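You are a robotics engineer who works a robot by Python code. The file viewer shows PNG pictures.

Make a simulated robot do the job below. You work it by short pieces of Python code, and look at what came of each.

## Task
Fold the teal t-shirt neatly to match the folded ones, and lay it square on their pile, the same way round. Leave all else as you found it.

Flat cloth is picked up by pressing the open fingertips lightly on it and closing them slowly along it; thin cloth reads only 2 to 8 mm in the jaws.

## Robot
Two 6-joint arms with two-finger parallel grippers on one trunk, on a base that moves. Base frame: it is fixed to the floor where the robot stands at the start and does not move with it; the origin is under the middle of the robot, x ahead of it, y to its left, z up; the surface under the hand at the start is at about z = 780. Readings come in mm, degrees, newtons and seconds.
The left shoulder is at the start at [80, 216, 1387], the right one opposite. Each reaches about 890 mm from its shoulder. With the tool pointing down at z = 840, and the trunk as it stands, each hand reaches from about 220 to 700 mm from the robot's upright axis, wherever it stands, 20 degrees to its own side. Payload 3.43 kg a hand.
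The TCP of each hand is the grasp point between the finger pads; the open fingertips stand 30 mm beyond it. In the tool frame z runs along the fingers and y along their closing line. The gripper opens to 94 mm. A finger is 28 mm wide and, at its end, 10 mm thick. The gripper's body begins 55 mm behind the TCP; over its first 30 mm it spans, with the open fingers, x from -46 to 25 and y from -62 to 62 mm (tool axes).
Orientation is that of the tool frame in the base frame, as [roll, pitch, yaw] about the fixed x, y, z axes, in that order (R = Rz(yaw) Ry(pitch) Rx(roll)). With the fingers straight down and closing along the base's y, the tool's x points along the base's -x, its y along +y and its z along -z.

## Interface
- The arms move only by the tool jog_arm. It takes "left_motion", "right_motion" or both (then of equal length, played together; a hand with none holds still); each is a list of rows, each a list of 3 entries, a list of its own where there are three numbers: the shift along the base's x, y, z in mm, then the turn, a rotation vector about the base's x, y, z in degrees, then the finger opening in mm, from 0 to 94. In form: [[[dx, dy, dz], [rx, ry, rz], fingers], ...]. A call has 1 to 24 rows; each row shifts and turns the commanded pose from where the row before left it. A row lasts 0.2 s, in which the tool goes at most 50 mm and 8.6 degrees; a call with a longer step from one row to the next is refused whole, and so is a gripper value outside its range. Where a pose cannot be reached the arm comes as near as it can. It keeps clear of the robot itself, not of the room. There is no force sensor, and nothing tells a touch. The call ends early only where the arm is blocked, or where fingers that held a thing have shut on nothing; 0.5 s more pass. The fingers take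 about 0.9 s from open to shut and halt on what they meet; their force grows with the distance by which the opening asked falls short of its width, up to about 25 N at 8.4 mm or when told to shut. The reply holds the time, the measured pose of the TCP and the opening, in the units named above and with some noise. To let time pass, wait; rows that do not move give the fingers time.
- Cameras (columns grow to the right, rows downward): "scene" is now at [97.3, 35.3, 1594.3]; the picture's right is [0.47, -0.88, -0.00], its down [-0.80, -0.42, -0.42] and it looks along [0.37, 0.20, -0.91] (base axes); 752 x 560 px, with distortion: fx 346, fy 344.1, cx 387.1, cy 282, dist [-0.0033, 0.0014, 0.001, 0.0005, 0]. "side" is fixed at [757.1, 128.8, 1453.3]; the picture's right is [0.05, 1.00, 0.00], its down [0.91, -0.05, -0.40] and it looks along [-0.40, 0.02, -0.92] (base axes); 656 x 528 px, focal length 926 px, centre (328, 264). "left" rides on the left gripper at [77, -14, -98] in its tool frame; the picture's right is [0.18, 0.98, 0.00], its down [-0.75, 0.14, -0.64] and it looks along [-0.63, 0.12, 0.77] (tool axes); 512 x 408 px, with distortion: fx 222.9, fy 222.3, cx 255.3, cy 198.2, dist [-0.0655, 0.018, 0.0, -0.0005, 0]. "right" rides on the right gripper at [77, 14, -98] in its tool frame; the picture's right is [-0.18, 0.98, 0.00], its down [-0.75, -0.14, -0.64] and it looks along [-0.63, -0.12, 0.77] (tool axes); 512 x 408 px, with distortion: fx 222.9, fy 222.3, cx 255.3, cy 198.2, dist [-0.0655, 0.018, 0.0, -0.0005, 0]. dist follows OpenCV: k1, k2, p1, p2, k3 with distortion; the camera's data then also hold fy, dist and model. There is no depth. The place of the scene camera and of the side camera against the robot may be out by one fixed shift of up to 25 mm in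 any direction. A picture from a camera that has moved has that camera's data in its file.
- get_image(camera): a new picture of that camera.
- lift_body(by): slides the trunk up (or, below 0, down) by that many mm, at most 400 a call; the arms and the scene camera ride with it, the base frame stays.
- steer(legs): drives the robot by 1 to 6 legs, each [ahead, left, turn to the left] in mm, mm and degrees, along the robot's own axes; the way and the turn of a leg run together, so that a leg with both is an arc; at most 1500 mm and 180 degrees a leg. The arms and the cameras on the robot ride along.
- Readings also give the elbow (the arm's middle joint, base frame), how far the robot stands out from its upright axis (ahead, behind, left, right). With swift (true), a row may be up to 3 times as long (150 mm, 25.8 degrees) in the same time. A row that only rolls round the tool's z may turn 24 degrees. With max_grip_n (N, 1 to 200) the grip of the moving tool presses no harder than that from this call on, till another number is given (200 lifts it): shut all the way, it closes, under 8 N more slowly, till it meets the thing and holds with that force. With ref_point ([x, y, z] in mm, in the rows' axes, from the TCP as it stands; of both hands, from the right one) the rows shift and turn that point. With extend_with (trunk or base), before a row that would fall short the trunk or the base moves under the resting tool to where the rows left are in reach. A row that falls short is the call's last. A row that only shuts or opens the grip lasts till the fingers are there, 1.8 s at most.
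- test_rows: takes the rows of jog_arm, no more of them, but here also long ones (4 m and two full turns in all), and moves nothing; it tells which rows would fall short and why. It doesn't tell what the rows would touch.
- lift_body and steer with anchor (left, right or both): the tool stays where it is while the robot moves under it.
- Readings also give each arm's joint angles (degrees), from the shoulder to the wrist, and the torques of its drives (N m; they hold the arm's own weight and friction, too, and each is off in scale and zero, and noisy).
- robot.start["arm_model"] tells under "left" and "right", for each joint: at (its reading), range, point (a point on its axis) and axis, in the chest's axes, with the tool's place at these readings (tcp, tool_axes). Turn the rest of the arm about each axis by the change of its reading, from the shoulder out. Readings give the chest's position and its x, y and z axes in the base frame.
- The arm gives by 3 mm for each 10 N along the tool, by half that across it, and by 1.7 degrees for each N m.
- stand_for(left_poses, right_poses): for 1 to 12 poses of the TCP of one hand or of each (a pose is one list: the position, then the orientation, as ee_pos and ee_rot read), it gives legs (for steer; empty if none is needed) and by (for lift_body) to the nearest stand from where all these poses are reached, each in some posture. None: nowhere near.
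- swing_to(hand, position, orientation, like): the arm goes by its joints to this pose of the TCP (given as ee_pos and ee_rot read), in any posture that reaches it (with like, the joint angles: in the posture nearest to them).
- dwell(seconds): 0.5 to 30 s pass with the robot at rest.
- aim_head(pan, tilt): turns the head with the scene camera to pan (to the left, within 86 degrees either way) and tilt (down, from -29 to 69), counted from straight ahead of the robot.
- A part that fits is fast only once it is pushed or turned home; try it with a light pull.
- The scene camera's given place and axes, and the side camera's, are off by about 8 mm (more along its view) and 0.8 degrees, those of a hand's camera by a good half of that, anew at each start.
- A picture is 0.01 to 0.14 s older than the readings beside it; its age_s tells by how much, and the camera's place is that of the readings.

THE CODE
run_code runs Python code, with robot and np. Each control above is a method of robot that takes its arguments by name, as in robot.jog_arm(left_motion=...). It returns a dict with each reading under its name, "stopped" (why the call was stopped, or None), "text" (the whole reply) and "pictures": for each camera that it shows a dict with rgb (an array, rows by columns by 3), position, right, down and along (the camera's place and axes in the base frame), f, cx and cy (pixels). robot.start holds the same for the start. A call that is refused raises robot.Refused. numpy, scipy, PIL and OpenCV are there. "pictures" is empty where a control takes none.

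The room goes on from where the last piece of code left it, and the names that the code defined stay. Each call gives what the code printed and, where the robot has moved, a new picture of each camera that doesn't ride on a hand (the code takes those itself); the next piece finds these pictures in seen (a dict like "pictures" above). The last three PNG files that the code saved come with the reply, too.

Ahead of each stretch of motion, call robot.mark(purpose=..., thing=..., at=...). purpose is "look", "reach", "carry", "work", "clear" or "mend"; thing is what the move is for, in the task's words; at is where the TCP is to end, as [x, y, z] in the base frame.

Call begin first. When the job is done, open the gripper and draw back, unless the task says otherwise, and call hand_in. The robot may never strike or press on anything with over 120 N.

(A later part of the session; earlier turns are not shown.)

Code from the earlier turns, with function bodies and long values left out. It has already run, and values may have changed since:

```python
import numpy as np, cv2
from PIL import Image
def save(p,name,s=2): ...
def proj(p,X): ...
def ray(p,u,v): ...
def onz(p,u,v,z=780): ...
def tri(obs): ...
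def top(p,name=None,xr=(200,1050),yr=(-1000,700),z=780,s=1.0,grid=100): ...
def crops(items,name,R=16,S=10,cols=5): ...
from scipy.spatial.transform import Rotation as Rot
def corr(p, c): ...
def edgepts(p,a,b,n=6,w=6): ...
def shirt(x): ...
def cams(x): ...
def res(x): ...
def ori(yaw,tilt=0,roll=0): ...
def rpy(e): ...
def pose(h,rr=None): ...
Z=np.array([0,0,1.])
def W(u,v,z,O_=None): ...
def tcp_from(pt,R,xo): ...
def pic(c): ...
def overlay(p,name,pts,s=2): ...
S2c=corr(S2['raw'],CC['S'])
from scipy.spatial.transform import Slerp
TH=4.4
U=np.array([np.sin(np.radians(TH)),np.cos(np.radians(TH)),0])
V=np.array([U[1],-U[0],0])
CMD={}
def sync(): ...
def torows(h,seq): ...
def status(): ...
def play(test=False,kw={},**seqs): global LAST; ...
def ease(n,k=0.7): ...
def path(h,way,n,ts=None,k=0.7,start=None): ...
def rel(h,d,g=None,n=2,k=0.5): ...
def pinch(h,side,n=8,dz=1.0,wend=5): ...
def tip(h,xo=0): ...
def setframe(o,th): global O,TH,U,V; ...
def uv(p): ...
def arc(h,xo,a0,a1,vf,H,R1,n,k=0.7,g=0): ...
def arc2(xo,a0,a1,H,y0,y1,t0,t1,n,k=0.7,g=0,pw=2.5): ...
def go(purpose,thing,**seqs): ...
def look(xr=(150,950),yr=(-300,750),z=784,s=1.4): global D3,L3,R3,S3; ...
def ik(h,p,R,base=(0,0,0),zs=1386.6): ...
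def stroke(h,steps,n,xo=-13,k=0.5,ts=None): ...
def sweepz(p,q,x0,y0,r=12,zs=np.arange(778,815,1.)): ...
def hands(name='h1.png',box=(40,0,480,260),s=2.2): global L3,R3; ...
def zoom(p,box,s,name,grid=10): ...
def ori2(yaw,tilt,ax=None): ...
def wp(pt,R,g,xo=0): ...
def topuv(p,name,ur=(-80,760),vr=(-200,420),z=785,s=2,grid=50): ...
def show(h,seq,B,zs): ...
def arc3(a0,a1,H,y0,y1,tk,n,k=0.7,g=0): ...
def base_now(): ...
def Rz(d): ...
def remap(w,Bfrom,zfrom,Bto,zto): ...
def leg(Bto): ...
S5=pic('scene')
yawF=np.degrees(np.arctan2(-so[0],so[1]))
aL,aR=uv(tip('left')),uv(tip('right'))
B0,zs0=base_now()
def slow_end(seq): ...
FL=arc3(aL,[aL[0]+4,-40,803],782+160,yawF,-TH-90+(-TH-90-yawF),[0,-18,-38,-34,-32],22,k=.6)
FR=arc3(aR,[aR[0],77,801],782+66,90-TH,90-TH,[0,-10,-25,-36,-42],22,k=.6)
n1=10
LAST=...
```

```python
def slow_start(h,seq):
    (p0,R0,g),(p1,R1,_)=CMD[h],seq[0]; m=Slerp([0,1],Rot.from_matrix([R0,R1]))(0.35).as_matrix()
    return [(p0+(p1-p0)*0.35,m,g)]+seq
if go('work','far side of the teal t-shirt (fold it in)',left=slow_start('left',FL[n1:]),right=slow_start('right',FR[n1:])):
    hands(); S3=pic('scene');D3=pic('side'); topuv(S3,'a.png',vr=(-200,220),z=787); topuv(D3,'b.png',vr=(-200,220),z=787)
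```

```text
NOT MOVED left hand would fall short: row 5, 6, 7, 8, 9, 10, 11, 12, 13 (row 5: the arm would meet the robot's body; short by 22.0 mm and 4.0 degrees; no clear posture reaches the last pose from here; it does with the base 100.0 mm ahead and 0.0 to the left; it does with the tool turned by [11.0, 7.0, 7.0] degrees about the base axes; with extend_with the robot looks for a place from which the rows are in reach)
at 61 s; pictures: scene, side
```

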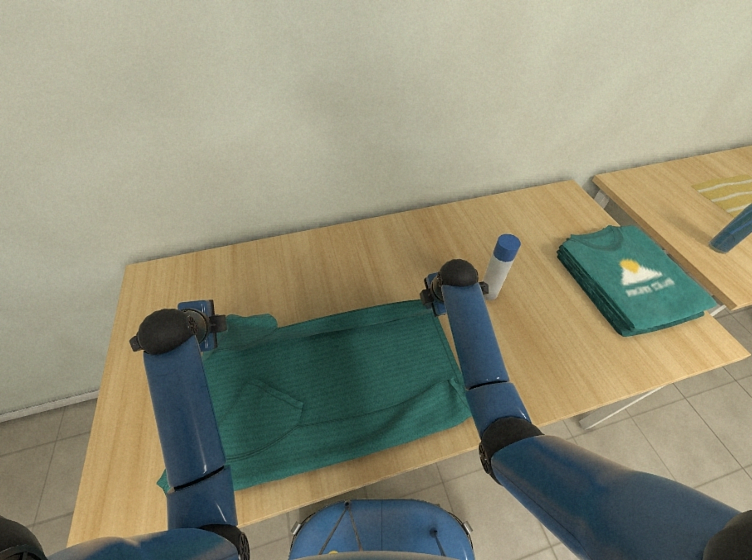

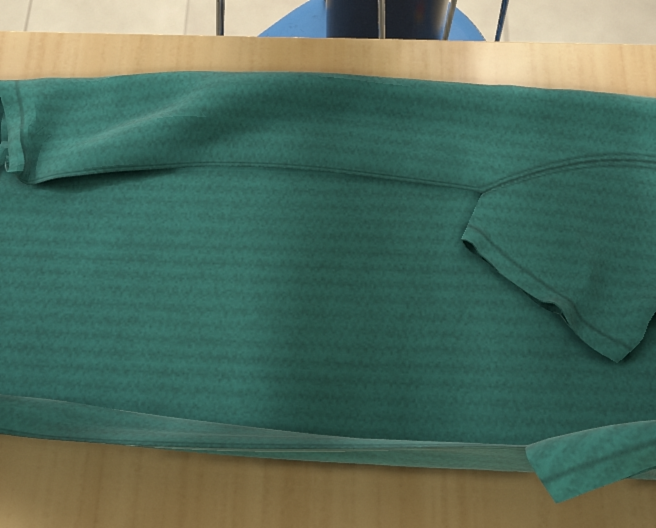

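```python
def lean(seq,degs):
    out=[]
    for (p,R,g),d in zip(seq,degs):
        t=p+30*R[:,2]; R2=Rot.from_rotvec(np.radians(d)*V).as_matrix()@R; out.append((t-30*R2[:,2],R2,g))
    return out
m=len(FL)-n1
sl=slow_start('left',lean(FL[n1:],np.interp(np.arange(m),[0,4,m-1],[3,13,15]))); sr=slow_start('right',FR[n1:])
show('left',sl,*base_now())
if go('work','far side of the teal t-shirt (fold it in)',left=sl,right=sr):
    hands(); S3=pic('scene');D3=pic('side'); topuv(S3,'a.png',vr=(-200,220),z=787); topuv(D3,'b.png',vr=(-200,220),z=787)
```

```text
left [(402, 80, -2, 99, 20), (381, 78, 0, 95, 20), (356, 77, 3, 89, 18), (339, 76, 6, 82, 16), (330, 74, 10, 75, 14), (329, 71, 14, 67, 11), (334, 67, 15, 61, 10), (344, 64, 17, 56, 9), (357, 61, 18, 52, 8), (371, 58, 19, 49, 7), (384, 56, 21, 46, 6), (395, 54, 22, 44, 6), (405, 53, 23, 43, 5)]
rows [(13, 36, np.float64(5.0)), (13, 15, np.float64(3.1))]
left [395.6 393.  828.1] err [-1.8 -0.2  0.5] rot [ 0.1 -0.2  0.2] w 3.1 tq [0.16, -2.79, 0.01, 6.97, -0.39, 0.61, 0.05]
right [ 463.1 -115.3  823.2] err [ 0.4  0.  -0.1] rot [-0.1  0.1 -0.1] w 2.3 tq [0.38, 7.74, 0.08, 8.14, 0.09, 0.62, 0.01]
t 65.0 stopped None chest [27.4, 215.1, 1385.0] [28.7, 213.9, -20.8]
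at 66 s; pictures: scene, side, h1.png, a.png, b.png
```

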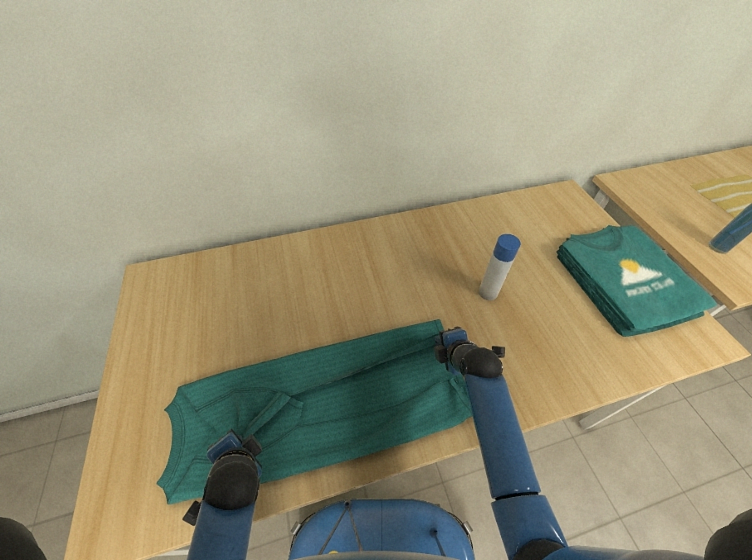

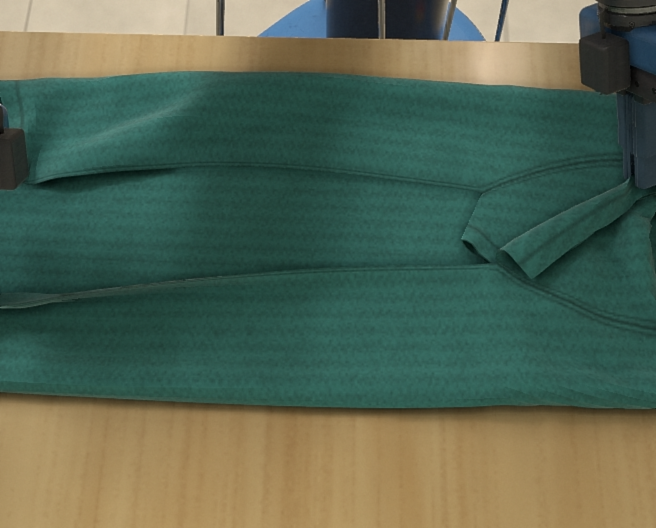

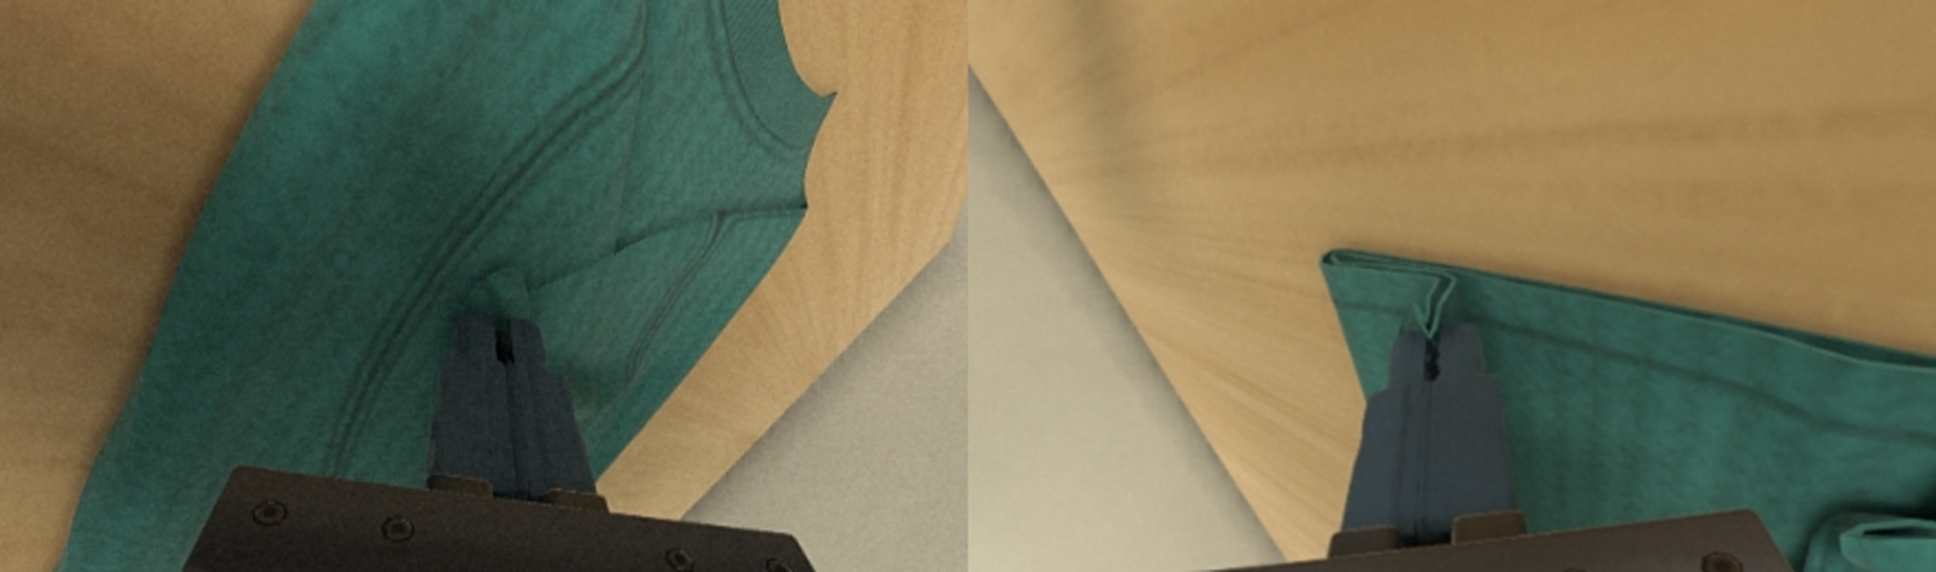

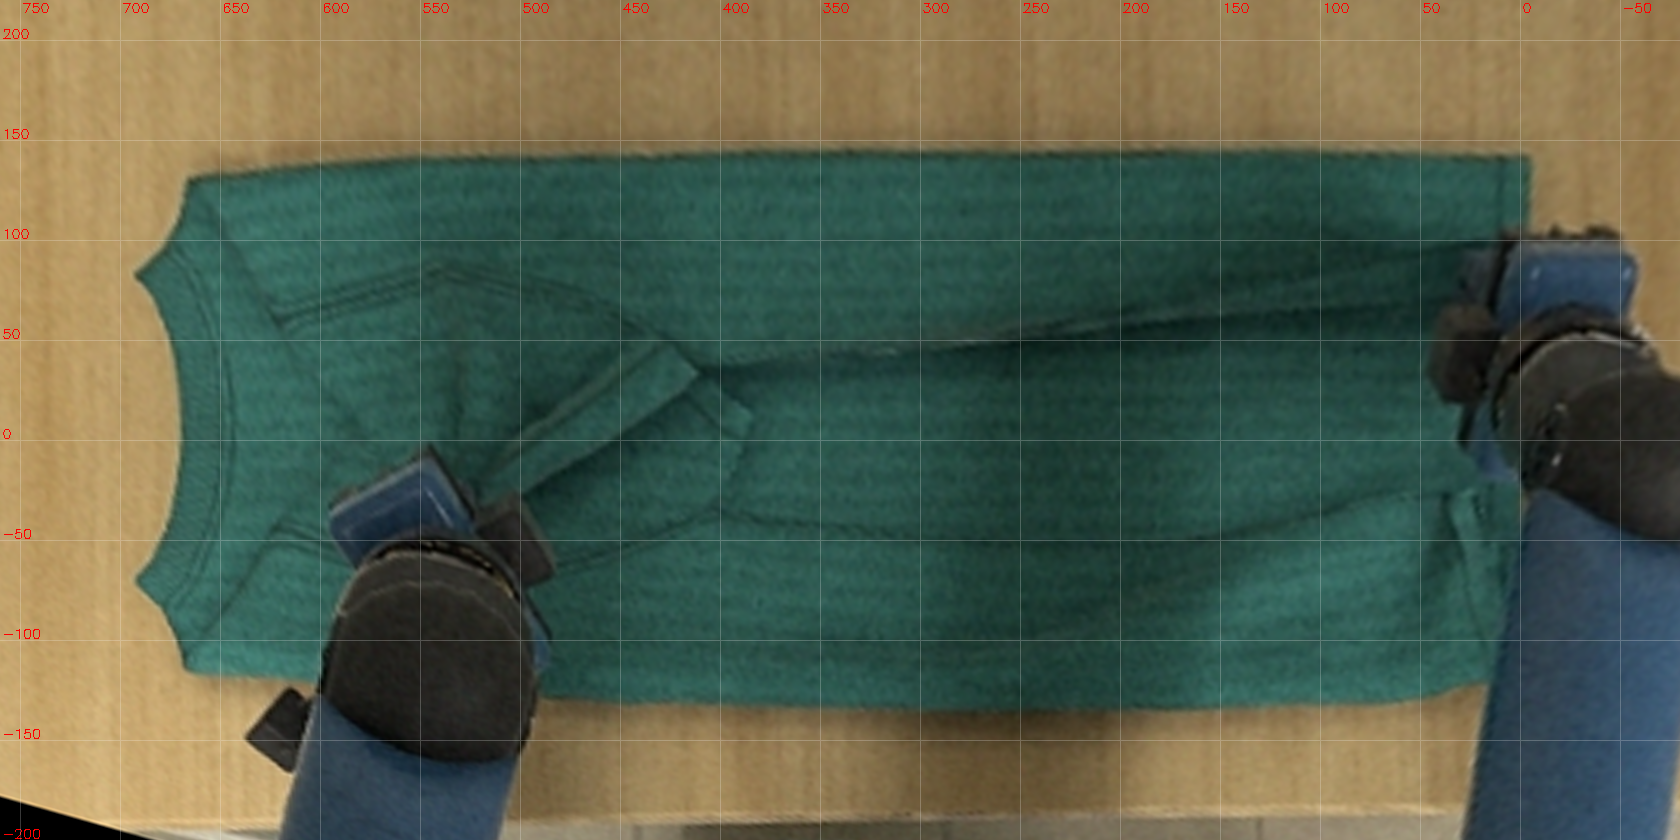

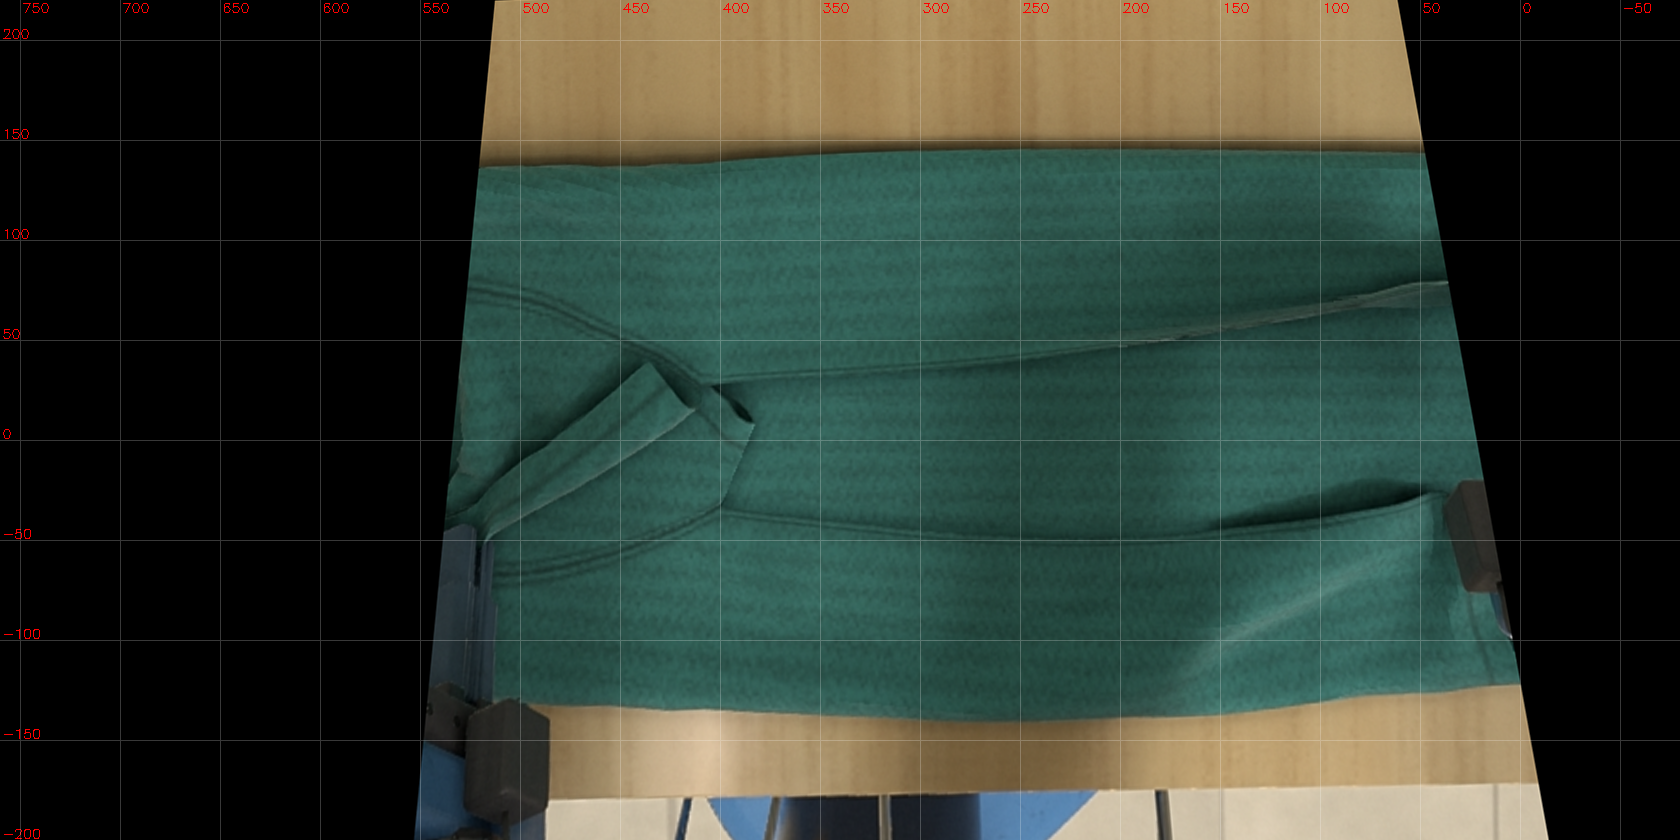

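```python
yE=-TH-90+(-TH-90-yawF); fs=-(ori(yE)[:,1]); print(yE,fs,uv(tip('left')),uv(tip('right')))
tL=tip('left'); tR=tip('right'); RLc=CMD['left'][1]
def mixR(A,B_,t): return Slerp([0,1],Rot.from_matrix([A,B_]))(t).as_matrix()
RLe=Rot.from_rotvec(np.radians(8)*V).as_matrix()@ori2(yE,-12)
def atz(p,z): q=np.array(p,float); q[2]=z; return q
sl=path('left',[wp(atz(tL+2*fs,802),mixR(RLc,RLe,.35),12),wp(atz(tL+10*fs,800),RLe,20)],5,ts=[0,.45,1],k=.3)
sr=path('right',[wp(atz(tR-3*V,799),ori2(90-TH,-32),12),wp(atz(tR-12*V,796),ori2(90-TH,-12),20)],5,ts=[0,.45,1],k=.3)
if go('clear','far cuff and hem corner of the teal t-shirt',left=sl,right=sr): hands(box=(120,40,400,240),s=3.2)
```

```text
-63.248061984294964 [-0.9 -0.5 -0. ] [527.8 -40.  803. ] [ 21.1  77.  801. ]
rows [(5, 1, np.float64(5.4)), (5, 1, np.float64(7.8))]
left [396.9 390.5 829.2] err [-1.4  0.3  0.1] rot [ 0.1  0.1 -0.2] w 20.3 tq [-0.37, 0.55, 0.23, 6.41, -0.26, 0.2, 0.06]
right [ 464.4 -115.1  825.5] err [-0.1  0.4  0.2] rot [ 0.  -0.  -0.1] w 20.3 tq [0.8, 11.41, 0.5, 7.14, 0.17, 0.24, 0.01]
t 71.0 stopped None chest [27.8, 215.0, 1385.0] [28.8, 213.9, -20.8]
at 71 s; pictures: scene, side, h1.png
```

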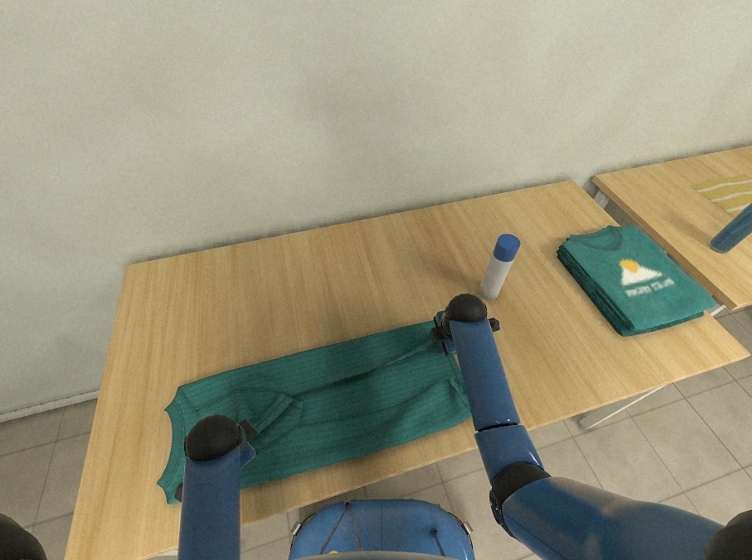

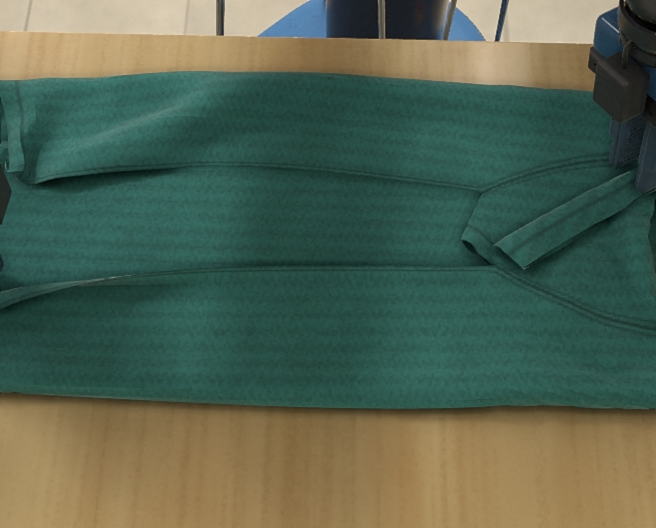

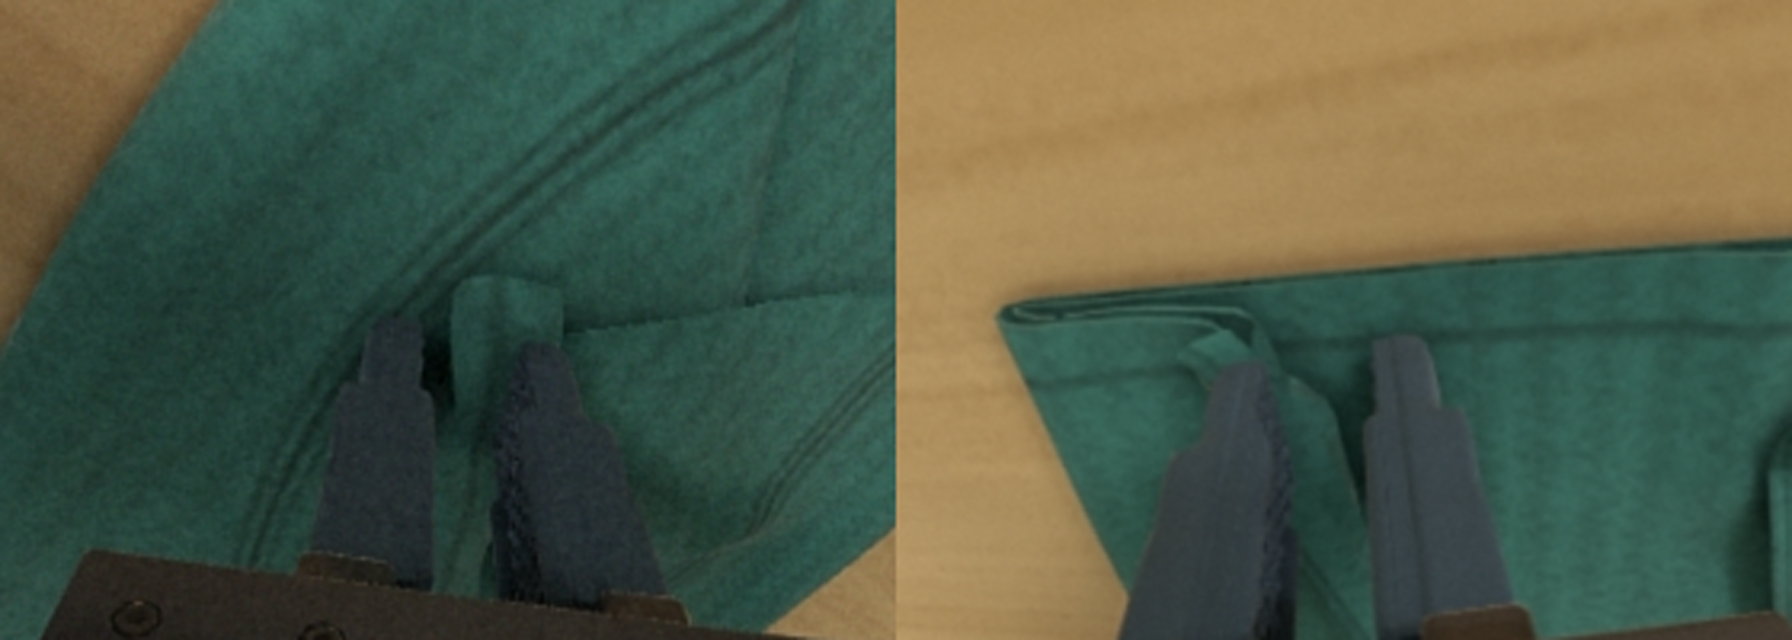

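```python
tL=tip('left'); tR=tip('right'); RLe2=Rot.from_rotvec(np.radians(1)*V).as_matrix()@ori2(yE,-1)
cb=-ori(yE)[:,0]  # along the cuff toward its lower corner
sl=path('left',[wp(atz(tL+1*fs+6*cb,794),RLe2,20),wp(atz(tL+42*fs+16*cb,793),RLe2,20),wp(atz(tL+52*fs+16*cb,812),RLe2,20)],9,ts=[0,.25,.8,1],k=.3)
sr=path('right',[wp(atz(tR-2*V,790.5),ori2(90-TH,-1),20),wp(atz(tR-42*V,789),ori2(90-TH,0),20),wp(atz(tR-50*V,812),ori2(90-TH,0),20)],9,ts=[0,.25,.8,1],k=.3)
if go('work','far cuff and hem corner of the teal t-shirt (stroke flat)',left=sl,right=sr): hands(box=(120,40,440,240),s=3)
```

```text
rows [(9, 12, np.float64(5.4)), (9, 14, np.float64(4.6))]
left [363.  355.6 842. ] err [-2.1  0.1  0. ] rot [-0.1 -0.1 -0. ] w 20.3 tq [0.32, 0.85, 0.07, 6.37, 0.06, 0.01, -0.02]
right [ 420.4 -111.9  842.2] err [-0.5 -0.5  0.2] rot [ 0.2 -0.1 -0.1] w 20.3 tq [0.16, 11.35, 0.28, 7.79, 0.13, 0.01, 0.0]
t 73.5 stopped None chest [27.3, 215.1, 1385.0] [28.7, 213.9, -20.8]
at 74 s; pictures: scene, side, h1.png
```

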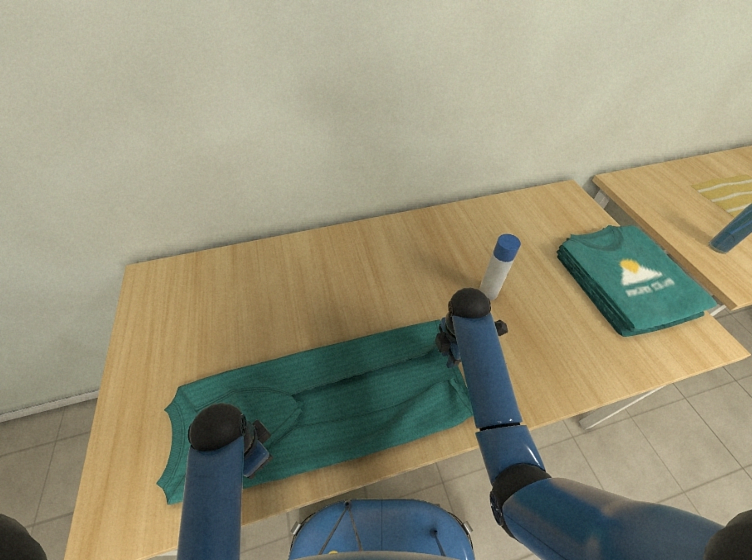

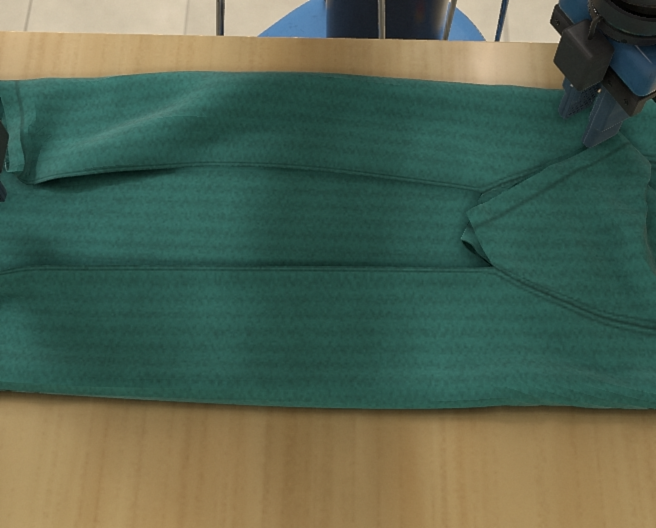

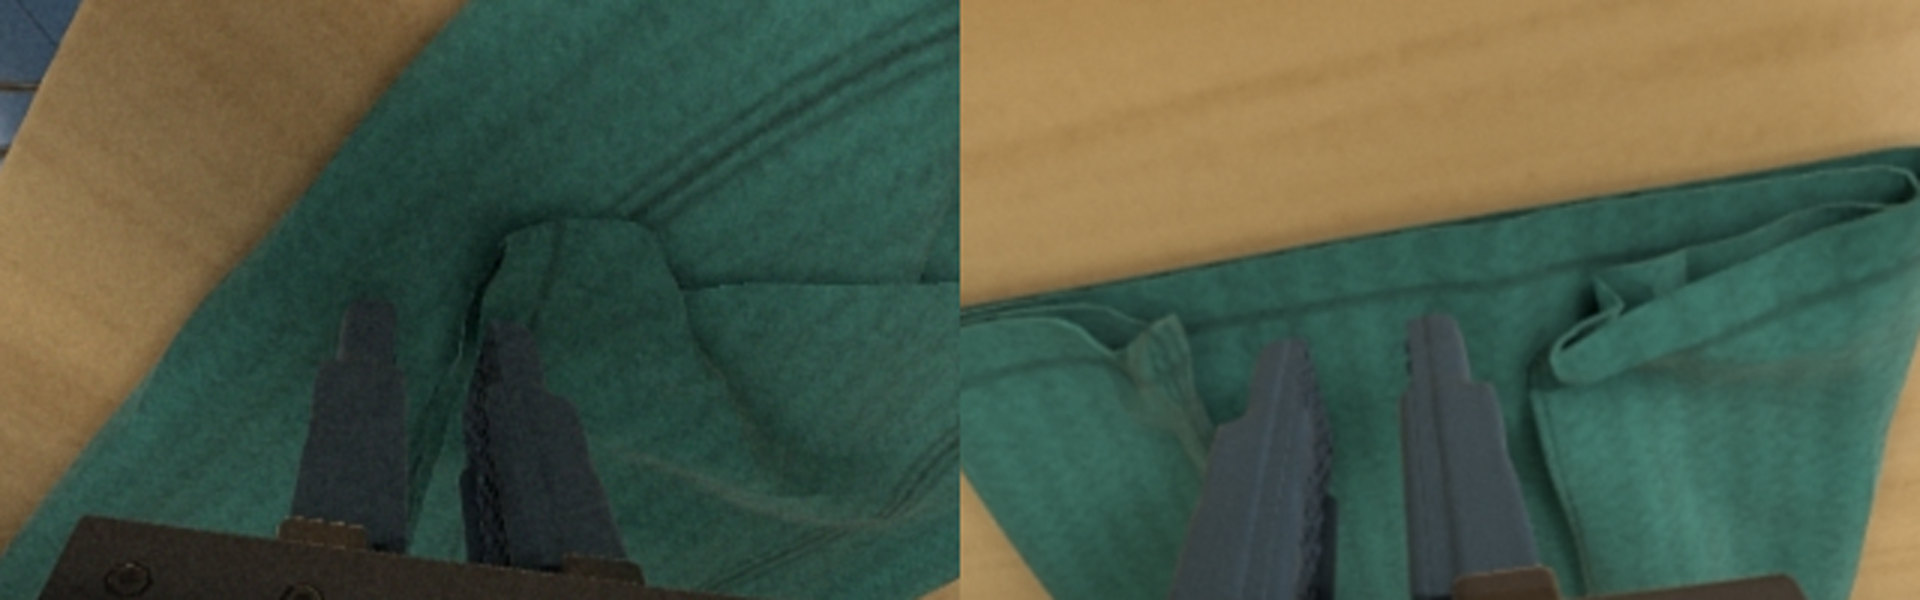

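```python
def caps(h,p,R,base,zs):
    q=ik(h,p,R,base,zs)
    if 'E' not in q: return q,None
    s=Rz(base[2])@np.array([79.7,215.6 if h=='left' else -215.6,zs])+[base[0],base[1],0]
    T=lambda *a: p+R@np.array(a,float); cy=-14 if h=='left' else 14
    segs=[(s,q['E'],62),(q['E'],q['W'],50),(q['W'],T(0,0,-110),46),(T(-10,-35,-85),T(-10,35,-85),38),(T(77,cy,-98),T(60,cy,-125),28),(T(0,0,-50),T(0,0,15),20)]
    P_=np.vstack([np.linspace(a,b,8) for a,b,r in segs]); return q,(P_,np.repeat([r for a,b,r in segs],8))
def pair(wl,wr,base,zs):
    ql,cl=caps('left',wl[0],wl[1],base,zs); qr,cr=caps('right',wr[0],wr[1],base,zs)
    if cl is None or cr is None: return min(678-ql['D'],678-qr['D']),None,ql,qr
    d=(np.linalg.norm(cl[0][:,None]-cr[0][None],axis=2)-cl[1][:,None]-cr[1][None]).min()
    m=min(678-ql['D'],678-qr['D'],ql['D']-272,qr['D']-272,4*(113-ql['wp']),4*(113-qr['wp']),d-20)
    return m,d,ql,qr
Rv=ori(-TH)
for zs in (1386,1450,1505):
  for hd in (-20,-35,-50):
    for vb in (-430,-500):
        row=[]
        for du in range(0,520,40):
            b=W(641+du,vb,0); m,d,ql,qr=pair(wp(W(641,116,785),Rv,0),wp(W(641,-101,785),Rv,0),(b[0],b[1],hd),zs); row.append(int(m))
        print(zs,hd,vb,row)
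```

```text
1386 -20 -430 [-27, -13, 0, 14, 24, 2, -22, -47, -73, -101, -130, -159, -190]
1386 -20 -500 [-29, -14, 0, -3, -22, -43, -65, -89, -114, -140, -168, -196, -225]
1386 -35 -430 [-37, -21, -6, 8, 20, 32, 29, 4, -22, -49, -78, -107, -138]
1386 -35 -500 [-44, -30, -16, -1, 12, 8, -14, -37, -61, -87, -115, -143, -172]
1386 -50 -430 [-57, -36, -18, -2, 11, 25, 34, 43, 28, 2, -26, -55, -85]
1386 -50 -500 [-66, -46, -31, -16, -2, 11, 24, 13, -11, -36, -62, -90, -118]
1450 -20 -430 [-11, 2, 18, 6, -14, -35, -57, -81, -106, -133, -161, -189, -218]
1450 -20 -500 [3, -9, -23, -40, -58, -77, -99, -122, -146, -171, -197, -225, -253]
1450 -35 -430 [-25, -10, 4, 19, 32, 12, -9, -33, -58, -84, -111, -139, -168]
1450 -35 -500 [-23, -9, 5, 7, -10, -29, -50, -72, -95, -120, -146, -173, -201]
1450 -50 -430 [-42, -26, -10, 5, 19, 32, 35, 13, -10, -35, -61, -89, -117]
1450 -50 -500 [-9, -29, -15, -1, 13, 15, -4, -25, -47, -71, -96, -122, -150]
1505 -20 -430 [13, 0, -14, -31, -49, -69, -91, -114, -138, -163, -190, -218, -246]
1505 -20 -500 [-33, -45, -58, -74, -91, -110, -130, -152, -176, -200, -226, -252, -280]
1505 -35 -430 [-1, 11, 26, 12, -6, -24, -45, -67, -91, -116, -142, -169, -198]
1505 -35 -500 [-13, -3, -16, -30, -46, -64, -83, -104, -127, -151, -176, -202, -229]
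1505 -50 -430 [-18, -5, 8, 22, 32, 16, -3, -23, -46, -69, -95, -121, -148]
1505 -50 -500 [-45, -34, -26, -20, -16, -22, -40, -60, -81, -104, -128, -153, -179]
at 74 s; pictures: none, as the robot has not moved
```

```python
def ori3(aV,aU,yaw=None):
    # aV: about V (+ puts the wrist toward -U); aU: about U (- puts the wrist toward the robot)
    return Rot.from_rotvec(np.radians(aV)*V+np.radians(aU)*U).as_matrix()@ori(-TH if yaw is None else yaw)
for zs,hd in ((1386,-38),(1440,-42),(1440,-50)):
  for z in (900,1000,1050):
    row=[]
    for du in (120,180,240,300,360):
        b=W(641+du,-440,0); best=(-999,)
        for aV in (0,-15,-30,-45):
          for aUl in (0,-15,-30):
            for aUr in (0,-15,-30):
                m,d,ql,qr=pair(wp(W(641,116,z),ori3(aV,aUl),0),wp(W(641,-101,z),ori3(aV,aUr),0),(b[0],b[1],hd),zs)
                sc=min(m,15)-0.1*(abs(aV)+abs(aUl)+abs(aUr))
                if sc>best[0]: best=(sc,int(m),aV,aUl,aUr)
        row.append(best[1:])
    print(zs,hd,z,row)
```

```text
1386 -38 900 [(18, -15, 0, -15), (16, 0, 0, -15), (36, 0, 0, -15), (48, 0, 0, -15), (35, 0, -15, -15)]
1386 -38 1000 [(0, -15, -15, -30), (20, -15, -15, -30), (32, -15, -15, -30), (20, 0, -15, -30), (32, 0, 0, -30)]
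1386 -38 1050 [(-12, -30, -15, -30), (4, -45, -15, -30), (16, -30, -15, -30), (16, -15, -15, -30), (20, -15, 0, -30)]
1440 -42 900 [(32, 0, 0, -15), (20, 0, 0, 0), (32, 0, 0, 0), (32, 0, 0, 0), (37, -15, 0, 0)]
1440 -42 1000 [(4, -15, -15, -30), (16, 0, -15, -30), (16, 0, -15, -15), (16, 0, 0, -15), (16, 0, 0, -15)]
1440 -42 1050 [(-3, -15, -15, -30), (20, -15, -15, -30), (32, -15, -15, -30), (16, -15, 0, -30), (20, 0, 0, -30)]
1440 -50 900 [(22, 0, 0, -15), (16, 0, 0, 0), (32, 0, 0, 0), (40, 0, 0, 0), (27, 0, 0, 0)]
1440 -50 1000 [(-5, -15, -15, -30), (21, -15, -15, -30), (15, 0, -15, -15), (20, 0, -15, -15), (24, 0, 0, -15)]
1440 -50 1050 [(-12, -15, -15, -30), (17, -30, -15, -30), (20, -15, -15, -30), (16, -30, 0, -15), (20, 0, -15, -30)]
at 74 s; pictures: none, as the robot has not moved
```

```python
for q in [(257,465),(258,453),(249,464)]: print('leg foot',onz(S2c,*q,0),uv(onz(S2c,*q,0)))
print('right leg',uv(onz(S2c,607,463,0)),onz(S2c,607,463,0))
for z in (200,300,400):
    print(z,[np.round(Rz(4.3)@(onz(S2c,*q,z)-[-106.5,169,0]))[:2] for q in [(290,556),(296,528),(320,507),(380,499),(440,506),(468,526),(475,556)]])
print(tri([(S2c,348.3,501),(S5,348.3,501)])[0])
for zs,hd,vb in ((1386,-45,-450),(1386,-50,-470),(1386,-55,-470),(1350,-50,-470)):
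    print(zs,hd,vb)
    for z,aV,aUl,aUr in ((785,0,0,0),(800,-15,0,0),(800,-25,0,0),(880,-15,0,-10),(975,-25,-12,-22),(975,-35,-8,-15)):
        row=[]
        for du in range(100,500,40):
            b=W(641+du,vb,0); m,d,ql,qr=pair(wp(W(641,116,z),ori3(aV,aUl),0),wp(W(641,-101,z),ori3(aV,aUr),0),(b[0],b[1],hd),zs); row.append(int(m))
        print('  ',z,aV,aUl,aUr,row)
```

```text
leg foot [316.6 657.6   0. ] [ 776.9 -161.3    0. ]
leg foot [362.3 659.9   0. ] [ 783.5 -115.9    0. ]
leg foot [323.  691.1   0. ] [ 810.8 -158.     0. ]
right leg [-679.3 -134.7    0. ] [ 206.  -794.6    0. ]
200 [array([ 92., 293.]), array([164., 285.]), array([222., 213.]), array([244.,   9.]), array([ 222., -196.]), array([ 166., -283.]), array([  88., -293.])]
300 [array([ 94., 272.]), array([161., 265.]), array([215., 197.]), array([235.,   8.]), array([ 215., -182.]), array([ 162., -263.]), array([  90., -272.])]
400 [array([ 96., 251.]), array([158., 244.]), array([207., 182.]), array([226.,   8.]), array([ 208., -168.]), array([ 159., -242.]), array([  92., -251.])]
[-102.1   55.8 3326.5]
1386 -45 -450
   785 0 0 0 [-9, 4, 17, 29, 38, 14, -12, -39, -67, -96]
   800 -15 0 0 [-33, -17, -2, 11, 24, 34, 30, 5, -21, -49]
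   800 -25 0 0 [-50, -33, -17, -1, 11, 24, 35, 22, -3, -29]
   880 -15 0 -10 [-7, 9, 25, 39, 49, 56, 64, 44, 16, -13]
   975 -25 -12 -22 [-20, 1, 17, 32, 40, 52, 60, 62, 62, 62]
   975 -35 -8 -15 [-38, -13, 0, 8, 20, 32, 44, 56, 56, 56]
1386 -50 -470
   785 0 0 0 [-18, -3, 9, 22, 33, 19, -6, -32, -60, -89]
   800 -15 0 0 [-42, -26, -10, 3, 16, 28, 35, 11, -15, -42]
   800 -25 0 0 [-61, -42, -25, -10, 3, 17, 29, 26, 2, -23]
   880 -15 0 -10 [-19, 0, 14, 29, 42, 52, 62, 50, 23, -6]
   975 -25 -12 -22 [-32, -9, 9, 24, 37, 50, 62, 62, 62, 62]
   975 -35 -8 -15 [-49, -24, 0, 20, 32, 40, 51, 56, 56, 56]
1386 -55 -470
   785 0 0 0 [-24, -9, 5, 18, 29, 34, 10, -16, -43, -71]
   800 -15 0 0 [-50, -32, -16, -1, 11, 24, 35, 26, 1, -25]
   800 -25 0 0 [-71, -49, -32, -16, -1, 12, 25, 35, 18, -7]
   880 -15 0 -10 [-27, -7, 9, 25, 39, 50, 60, 64, 40, 12]
   975 -25 -12 -22 [-47, -17, 2, 18, 33, 46, 58, 62, 62, 62]
   975 -35 -8 -15 [-65, -36, -10, 14, 29, 39, 49, 56, 56, 56]
1350 -50 -470
   785 0 0 0 [-18, -4, 8, 20, 30, 38, 12, -15, -43, -72]
   800 -15 0 0 [-39, -25, -10, 2, 15, 26, 35, 29, 3, -25]
   800 -25 0 0 [-61, -41, -26, -11, 2, 14, 26, 35, 21, -5]
   880 -15 0 -10 [-19, -1, 17, 32, 36, 40, 48, 52, 37, 8]
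   975 -25 -12 -22 [-37, -12, 5, 19, 28, 36, 44, 52, 60, 62]
   975 -35 -8 -15 [-51, -26, -8, 4, 12, 20, 32, 44, 56, 56]
at 74 s; pictures: none, as the robot has not moved
```

```python
outl=np.array([[0,285],[92,285],[163,275],[220,207],[243,0]]); outl=np.vstack([outl,outl[::-1]*[1,-1]])
outl=np.vstack([np.linspace(a,b,6) for a,b in zip(outl[:-1],outl[1:])])
def legclear(b,hd):
    P_=(Rz(hd)[:2,:2]@outl.T).T+b[:2]; return min(np.linalg.norm(P_-q,axis=1).min() for q in ([316,657],[323,691])), max(uv(np.r_[p,0])[1] for p in P_)
for zs,hd,vb in ((1386,-30,-470),(1386,-36,-480),(1340,-32,-470)):
    print(zs,hd,vb,[np.round(legclear(W(641+du,vb,0),hd)) for du in (0,60,120)], list(range(0,440,40)))
    for z,aV,aUl,aUr in ((785,0,0,-10),(785,0,0,-20),(800,-15,0,-10),(800,-25,-10,-10),(800,-20,-20,-10),(880,-15,-5,-20),(975,-20,-15,-30),(975,-10,-20,-35)):
        row=[]
        for du in range(0,440,40):
            b=W(641+du,vb,0); m,d,ql,qr=pair(wp(W(641,116,z),ori3(aV,aUl),0),wp(W(641,-101,z),ori3(aV,aUr),0),(b[0],b[1],hd),zs); row.append(int(m))
        print('  ',z,aV,aUl,aUr,row)
```

```text
1386 -30 -470 [array([  32., -184.]), array([  29., -184.]), array([  40., -184.])] [0, 40, 80, 120, 160, 200, 240, 280, 320, 360, 400]
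   785 0 0 -10 [-23, -5, 12, 30, 32, 11, -12, -36, -61, -88, -116]
   785 0 0 -20 [-10, 14, 37, 51, 32, 11, -12, -36, -61, -88, -116]
   800 -15 0 -10 [-54, -34, -15, 2, 20, 37, 26, 4, -20, -44, -71]
   800 -25 -10 -10 [-79, -59, -40, -24, -8, 4, 18, 30, 17, -7, -32]
   800 -20 -20 -10 [-77, -58, -41, -28, -17, -6, 2, 10, 19, 0, -27]
   880 -15 -5 -20 [-40, -16, 2, 18, 32, 47, 60, 56, 30, 4, -24]
   975 -20 -15 -30 [-52, -32, -12, 5, 20, 34, 46, 60, 71, 71, 41]
   975 -10 -20 -35 [-53, -34, -15, 0, 13, 26, 39, 51, 63, 54, 23]
1386 -36 -480 [array([  35., -185.]), array([  25., -185.]), array([  32., -185.])] [0, 40, 80, 120, 160, 200, 240, 280, 320, 360, 400]
   785 0 0 -10 [-31, -12, 5, 23, 39, 24, 2, -21, -46, -73, -100]
   785 0 0 -20 [-20, 4, 27, 48, 44, 24, 2, -21, -46, -73, -100]
   800 -15 0 -10 [-63, -42, -23, -4, 13, 30, 39, 18, -5, -30, -55]
   800 -25 -10 -10 [-88, -67, -46, -30, -14, 0, 13, 26, 31, 7, -18]
   800 -20 -20 -10 [-85, -66, -47, -32, -20, -10, 0, 8, 16, 14, -12]
   880 -15 -5 -20 [-50, -26, -3, 12, 28, 42, 56, 69, 46, 19, -8]
   975 -20 -15 -30 [-61, -40, -20, -1, 15, 29, 41, 54, 68, 71, 58]
   975 -10 -20 -35 [-61, -41, -23, -5, 8, 21, 34, 46, 59, 68, 40]
1340 -32 -470 [array([  31., -181.]), array([  22., -181.]), array([  37., -181.])] [0, 40, 80, 120, 160, 200, 240, 280, 320, 360, 400]
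   785 0 0 -10 [-28, -10, 6, 22, 38, 42, 18, -6, -33, -60, -89]
   785 0 0 -20 [-19, 4, 26, 46, 62, 42, 18, -6, -33, -60, -89]
   800 -15 0 -10 [-53, -36, -18, -1, 15, 30, 43, 34, 10, -16, -43]
   800 -25 -10 -10 [-79, -59, -41, -26, -11, 1, 14, 25, 34, 24, -2]
   800 -20 -20 -10 [-72, -55, -39, -26, -16, -6, 2, 9, 16, 22, 3]
   880 -15 -5 -20 [-40, -22, -4, 12, 29, 46, 52, 60, 56, 29, 0]
   975 -20 -15 -30 [-57, -36, -18, -2, 13, 24, 32, 44, 52, 56, 62]
   975 -10 -20 -35 [-53, -37, -21, -6, 6, 17, 29, 41, 47, 56, 43]
at 74 s; pictures: none, as the robot has not moved
```

```python
b=W(641+55,-484,0); B3=(b[0],b[1],-31); B0,zs0=base_now(); print(B3,leg(B3),legclear(b,-31))
hl=wp(W(641,116,845),ori3(0,0),34); hr=wp(W(641,-101,845),ori3(0,-20),34)
wl=remap(hl,B3,zs0,B0,zs0); wr=remap(hr,B3,zs0,B0,zs0); print(wl[0],wr[0])
def mid(h,w,t,dz,tp=None):
    p,R,g=CMD[h]; tp=t if tp is None else tp
    return (p+(w[0]-p)*tp+Z*dz,mixR(R,w[1],t),g+(w[2]-g)*t)
sl=path('left',[mid('left',wl,.5,20,.6),wl],14,ts=[0,.5,1],k=.4); sr=path('right',[mid('right',wr,.5,20,.45),wr],14,ts=[0,.5,1],k=.4)
print([ (int(pair(a,c,B0,zs0)[0]),int(pair(a,c,B0,zs0)[1])) for a,c in zip(sl,sr)])
t=robot.test_rows(left_motion=torows('left',sl),right_motion=torows('right',sr))['text']; print(t)
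if 'every row' in t:
    robot.mark(purpose='reach',thing='shoulders of the teal t-shirt',at=[float(a) for a in W(641,116,815)])
    play(left=sl,right=sr)
    LAST=robot.steer(legs=[leg(B3)]); print(LAST['text']); sync()
    L3=pic('left');R3=pic('right');S3=pic('scene');D3=pic('side')
    Image.fromarray(np.hstack([L3['rgb'],R3['rgb']])).resize((2048,816),Image.BICUBIC).save('a.png'); topuv(S3,'b.png',vr=(-200,220),z=787)
```

```text
(np.float64(-12.352604798204766), np.float64(607.4595510099047), -31) [-207.2538617237334, 336.1214274758453, -10.225343885392892] (np.float64(36.22838158895148), np.float64(-196.15509418886467))
[629.8 210.8 875. ] [403.3 191.6 873.2]
[(52, 303), (48, 298), (40, 266), (28, 232), (24, 199), (20, 171), (20, 150), (24, 137), (28, 117), (32, 96), (36, 85), (44, 68), (30, 50), (10, 30)]
every row is in reach
rows [(14, 29, np.float64(5.9)), (14, 27, np.float64(7.1))]
left [628.4 211.2 874.6] err [-1.4  0.4 -0.4] rot [-0.1 -0.   0.1] w 32.4 tq [-0.48, 15.11, 0.11, 6.86, -0.07, 0.12, 0.06]
right [403.7 192.6 872.7] err [ 0.4  1.  -0.5] rot [ 0.1 -0.1  0. ] w 32.4 tq [0.31, 9.36, 0.45, 8.37, 0.02, 0.36, 0.06]
t 76.9 stopped None chest [27.9, 215.5, 1385.0] [28.7, 213.9, -20.8]
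t: 80.1
left_ee_pos: [586.8, 489.7, 874.7]
left_ee_rot: [-180.0, 0.0, 174.3]
left_gripper_width: 32.4
left_joint angles: [-0.8, 20.9, 0.0, 79.5, 0.0, -100.2, 26.4]
left_joint torques: [-0.09, 15.68, 0.11, 6.42, -0.08, 0.0, 0.04]
left_elbow: [316.0, 660.0, 1060.0]
right_ee_pos: [362.6, 512.0, 872.6]
right_ee_rot: [179.7, 20.1, 174.4]
right_gripper_width: 32.4
right_joint angles: [-53.8, 2.0, 0.0, 102.0, -9.2, -86.1, 27.3]
right_joint torques: [0.41, 9.45, 0.32, 8.33, 0.0, 0.3, 0.1]
right_elbow: [-1.0, 398.0, 1024.0]
trunk travel left (down, up): [-717.0, 123.0]
robot x, y, heading: [-0.7, 599.8, -31.4]
stands out: [610.0, 380.0, 360.0, 350.0]
chest position: [-2.8, 602.4, 1385.0]
chest axes: [[0.8548, -0.519, -0.001], [0.519, 0.8548, 0.0011], [0.0003, -0.0015, 1.0]]
head pan, tilt: [-0.1, 52.0]
at 80 s; pictures: scene, side, b.png
```

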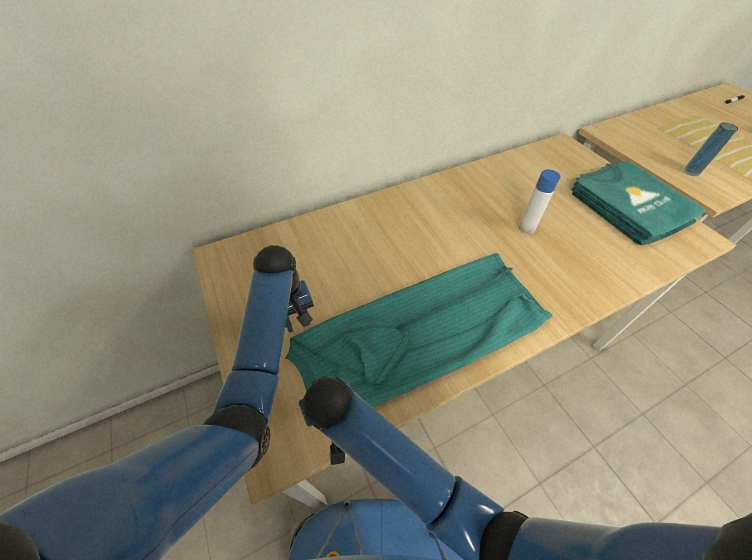

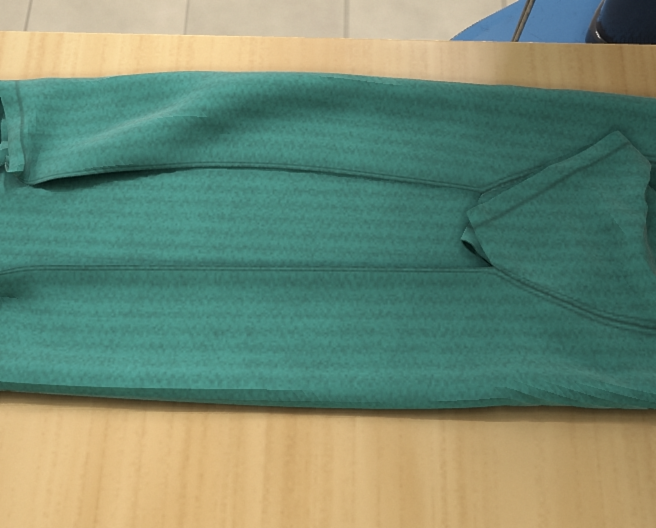

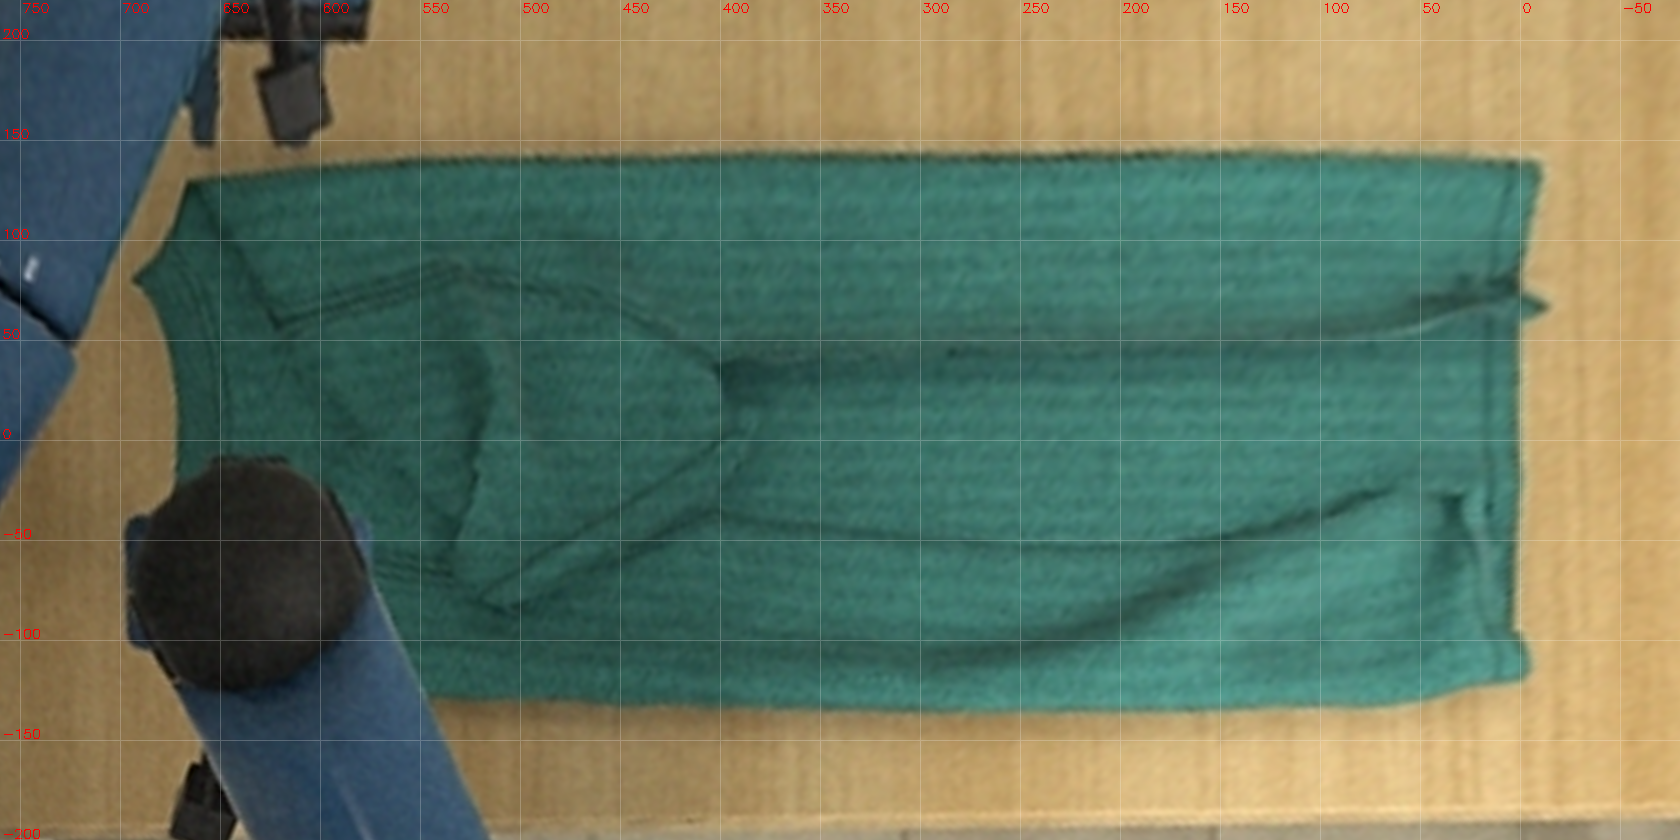

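```python
a=topuv(L3,None,ur=(520,720),vr=(-20,170),z=785,s=4.5,grid=20); b=topuv(R3,None,ur=(520,720),vr=(-170,20),z=785,s=4.5,grid=20)
Image.fromarray(np.hstack([a,b])).save('a.png')
Image.fromarray(np.hstack([L3['rgb'],R3['rgb']])).resize((1920,765),Image.BICUBIC).save('c.png')
```

```text
at 80 s; pictures: a.png, c.png
```

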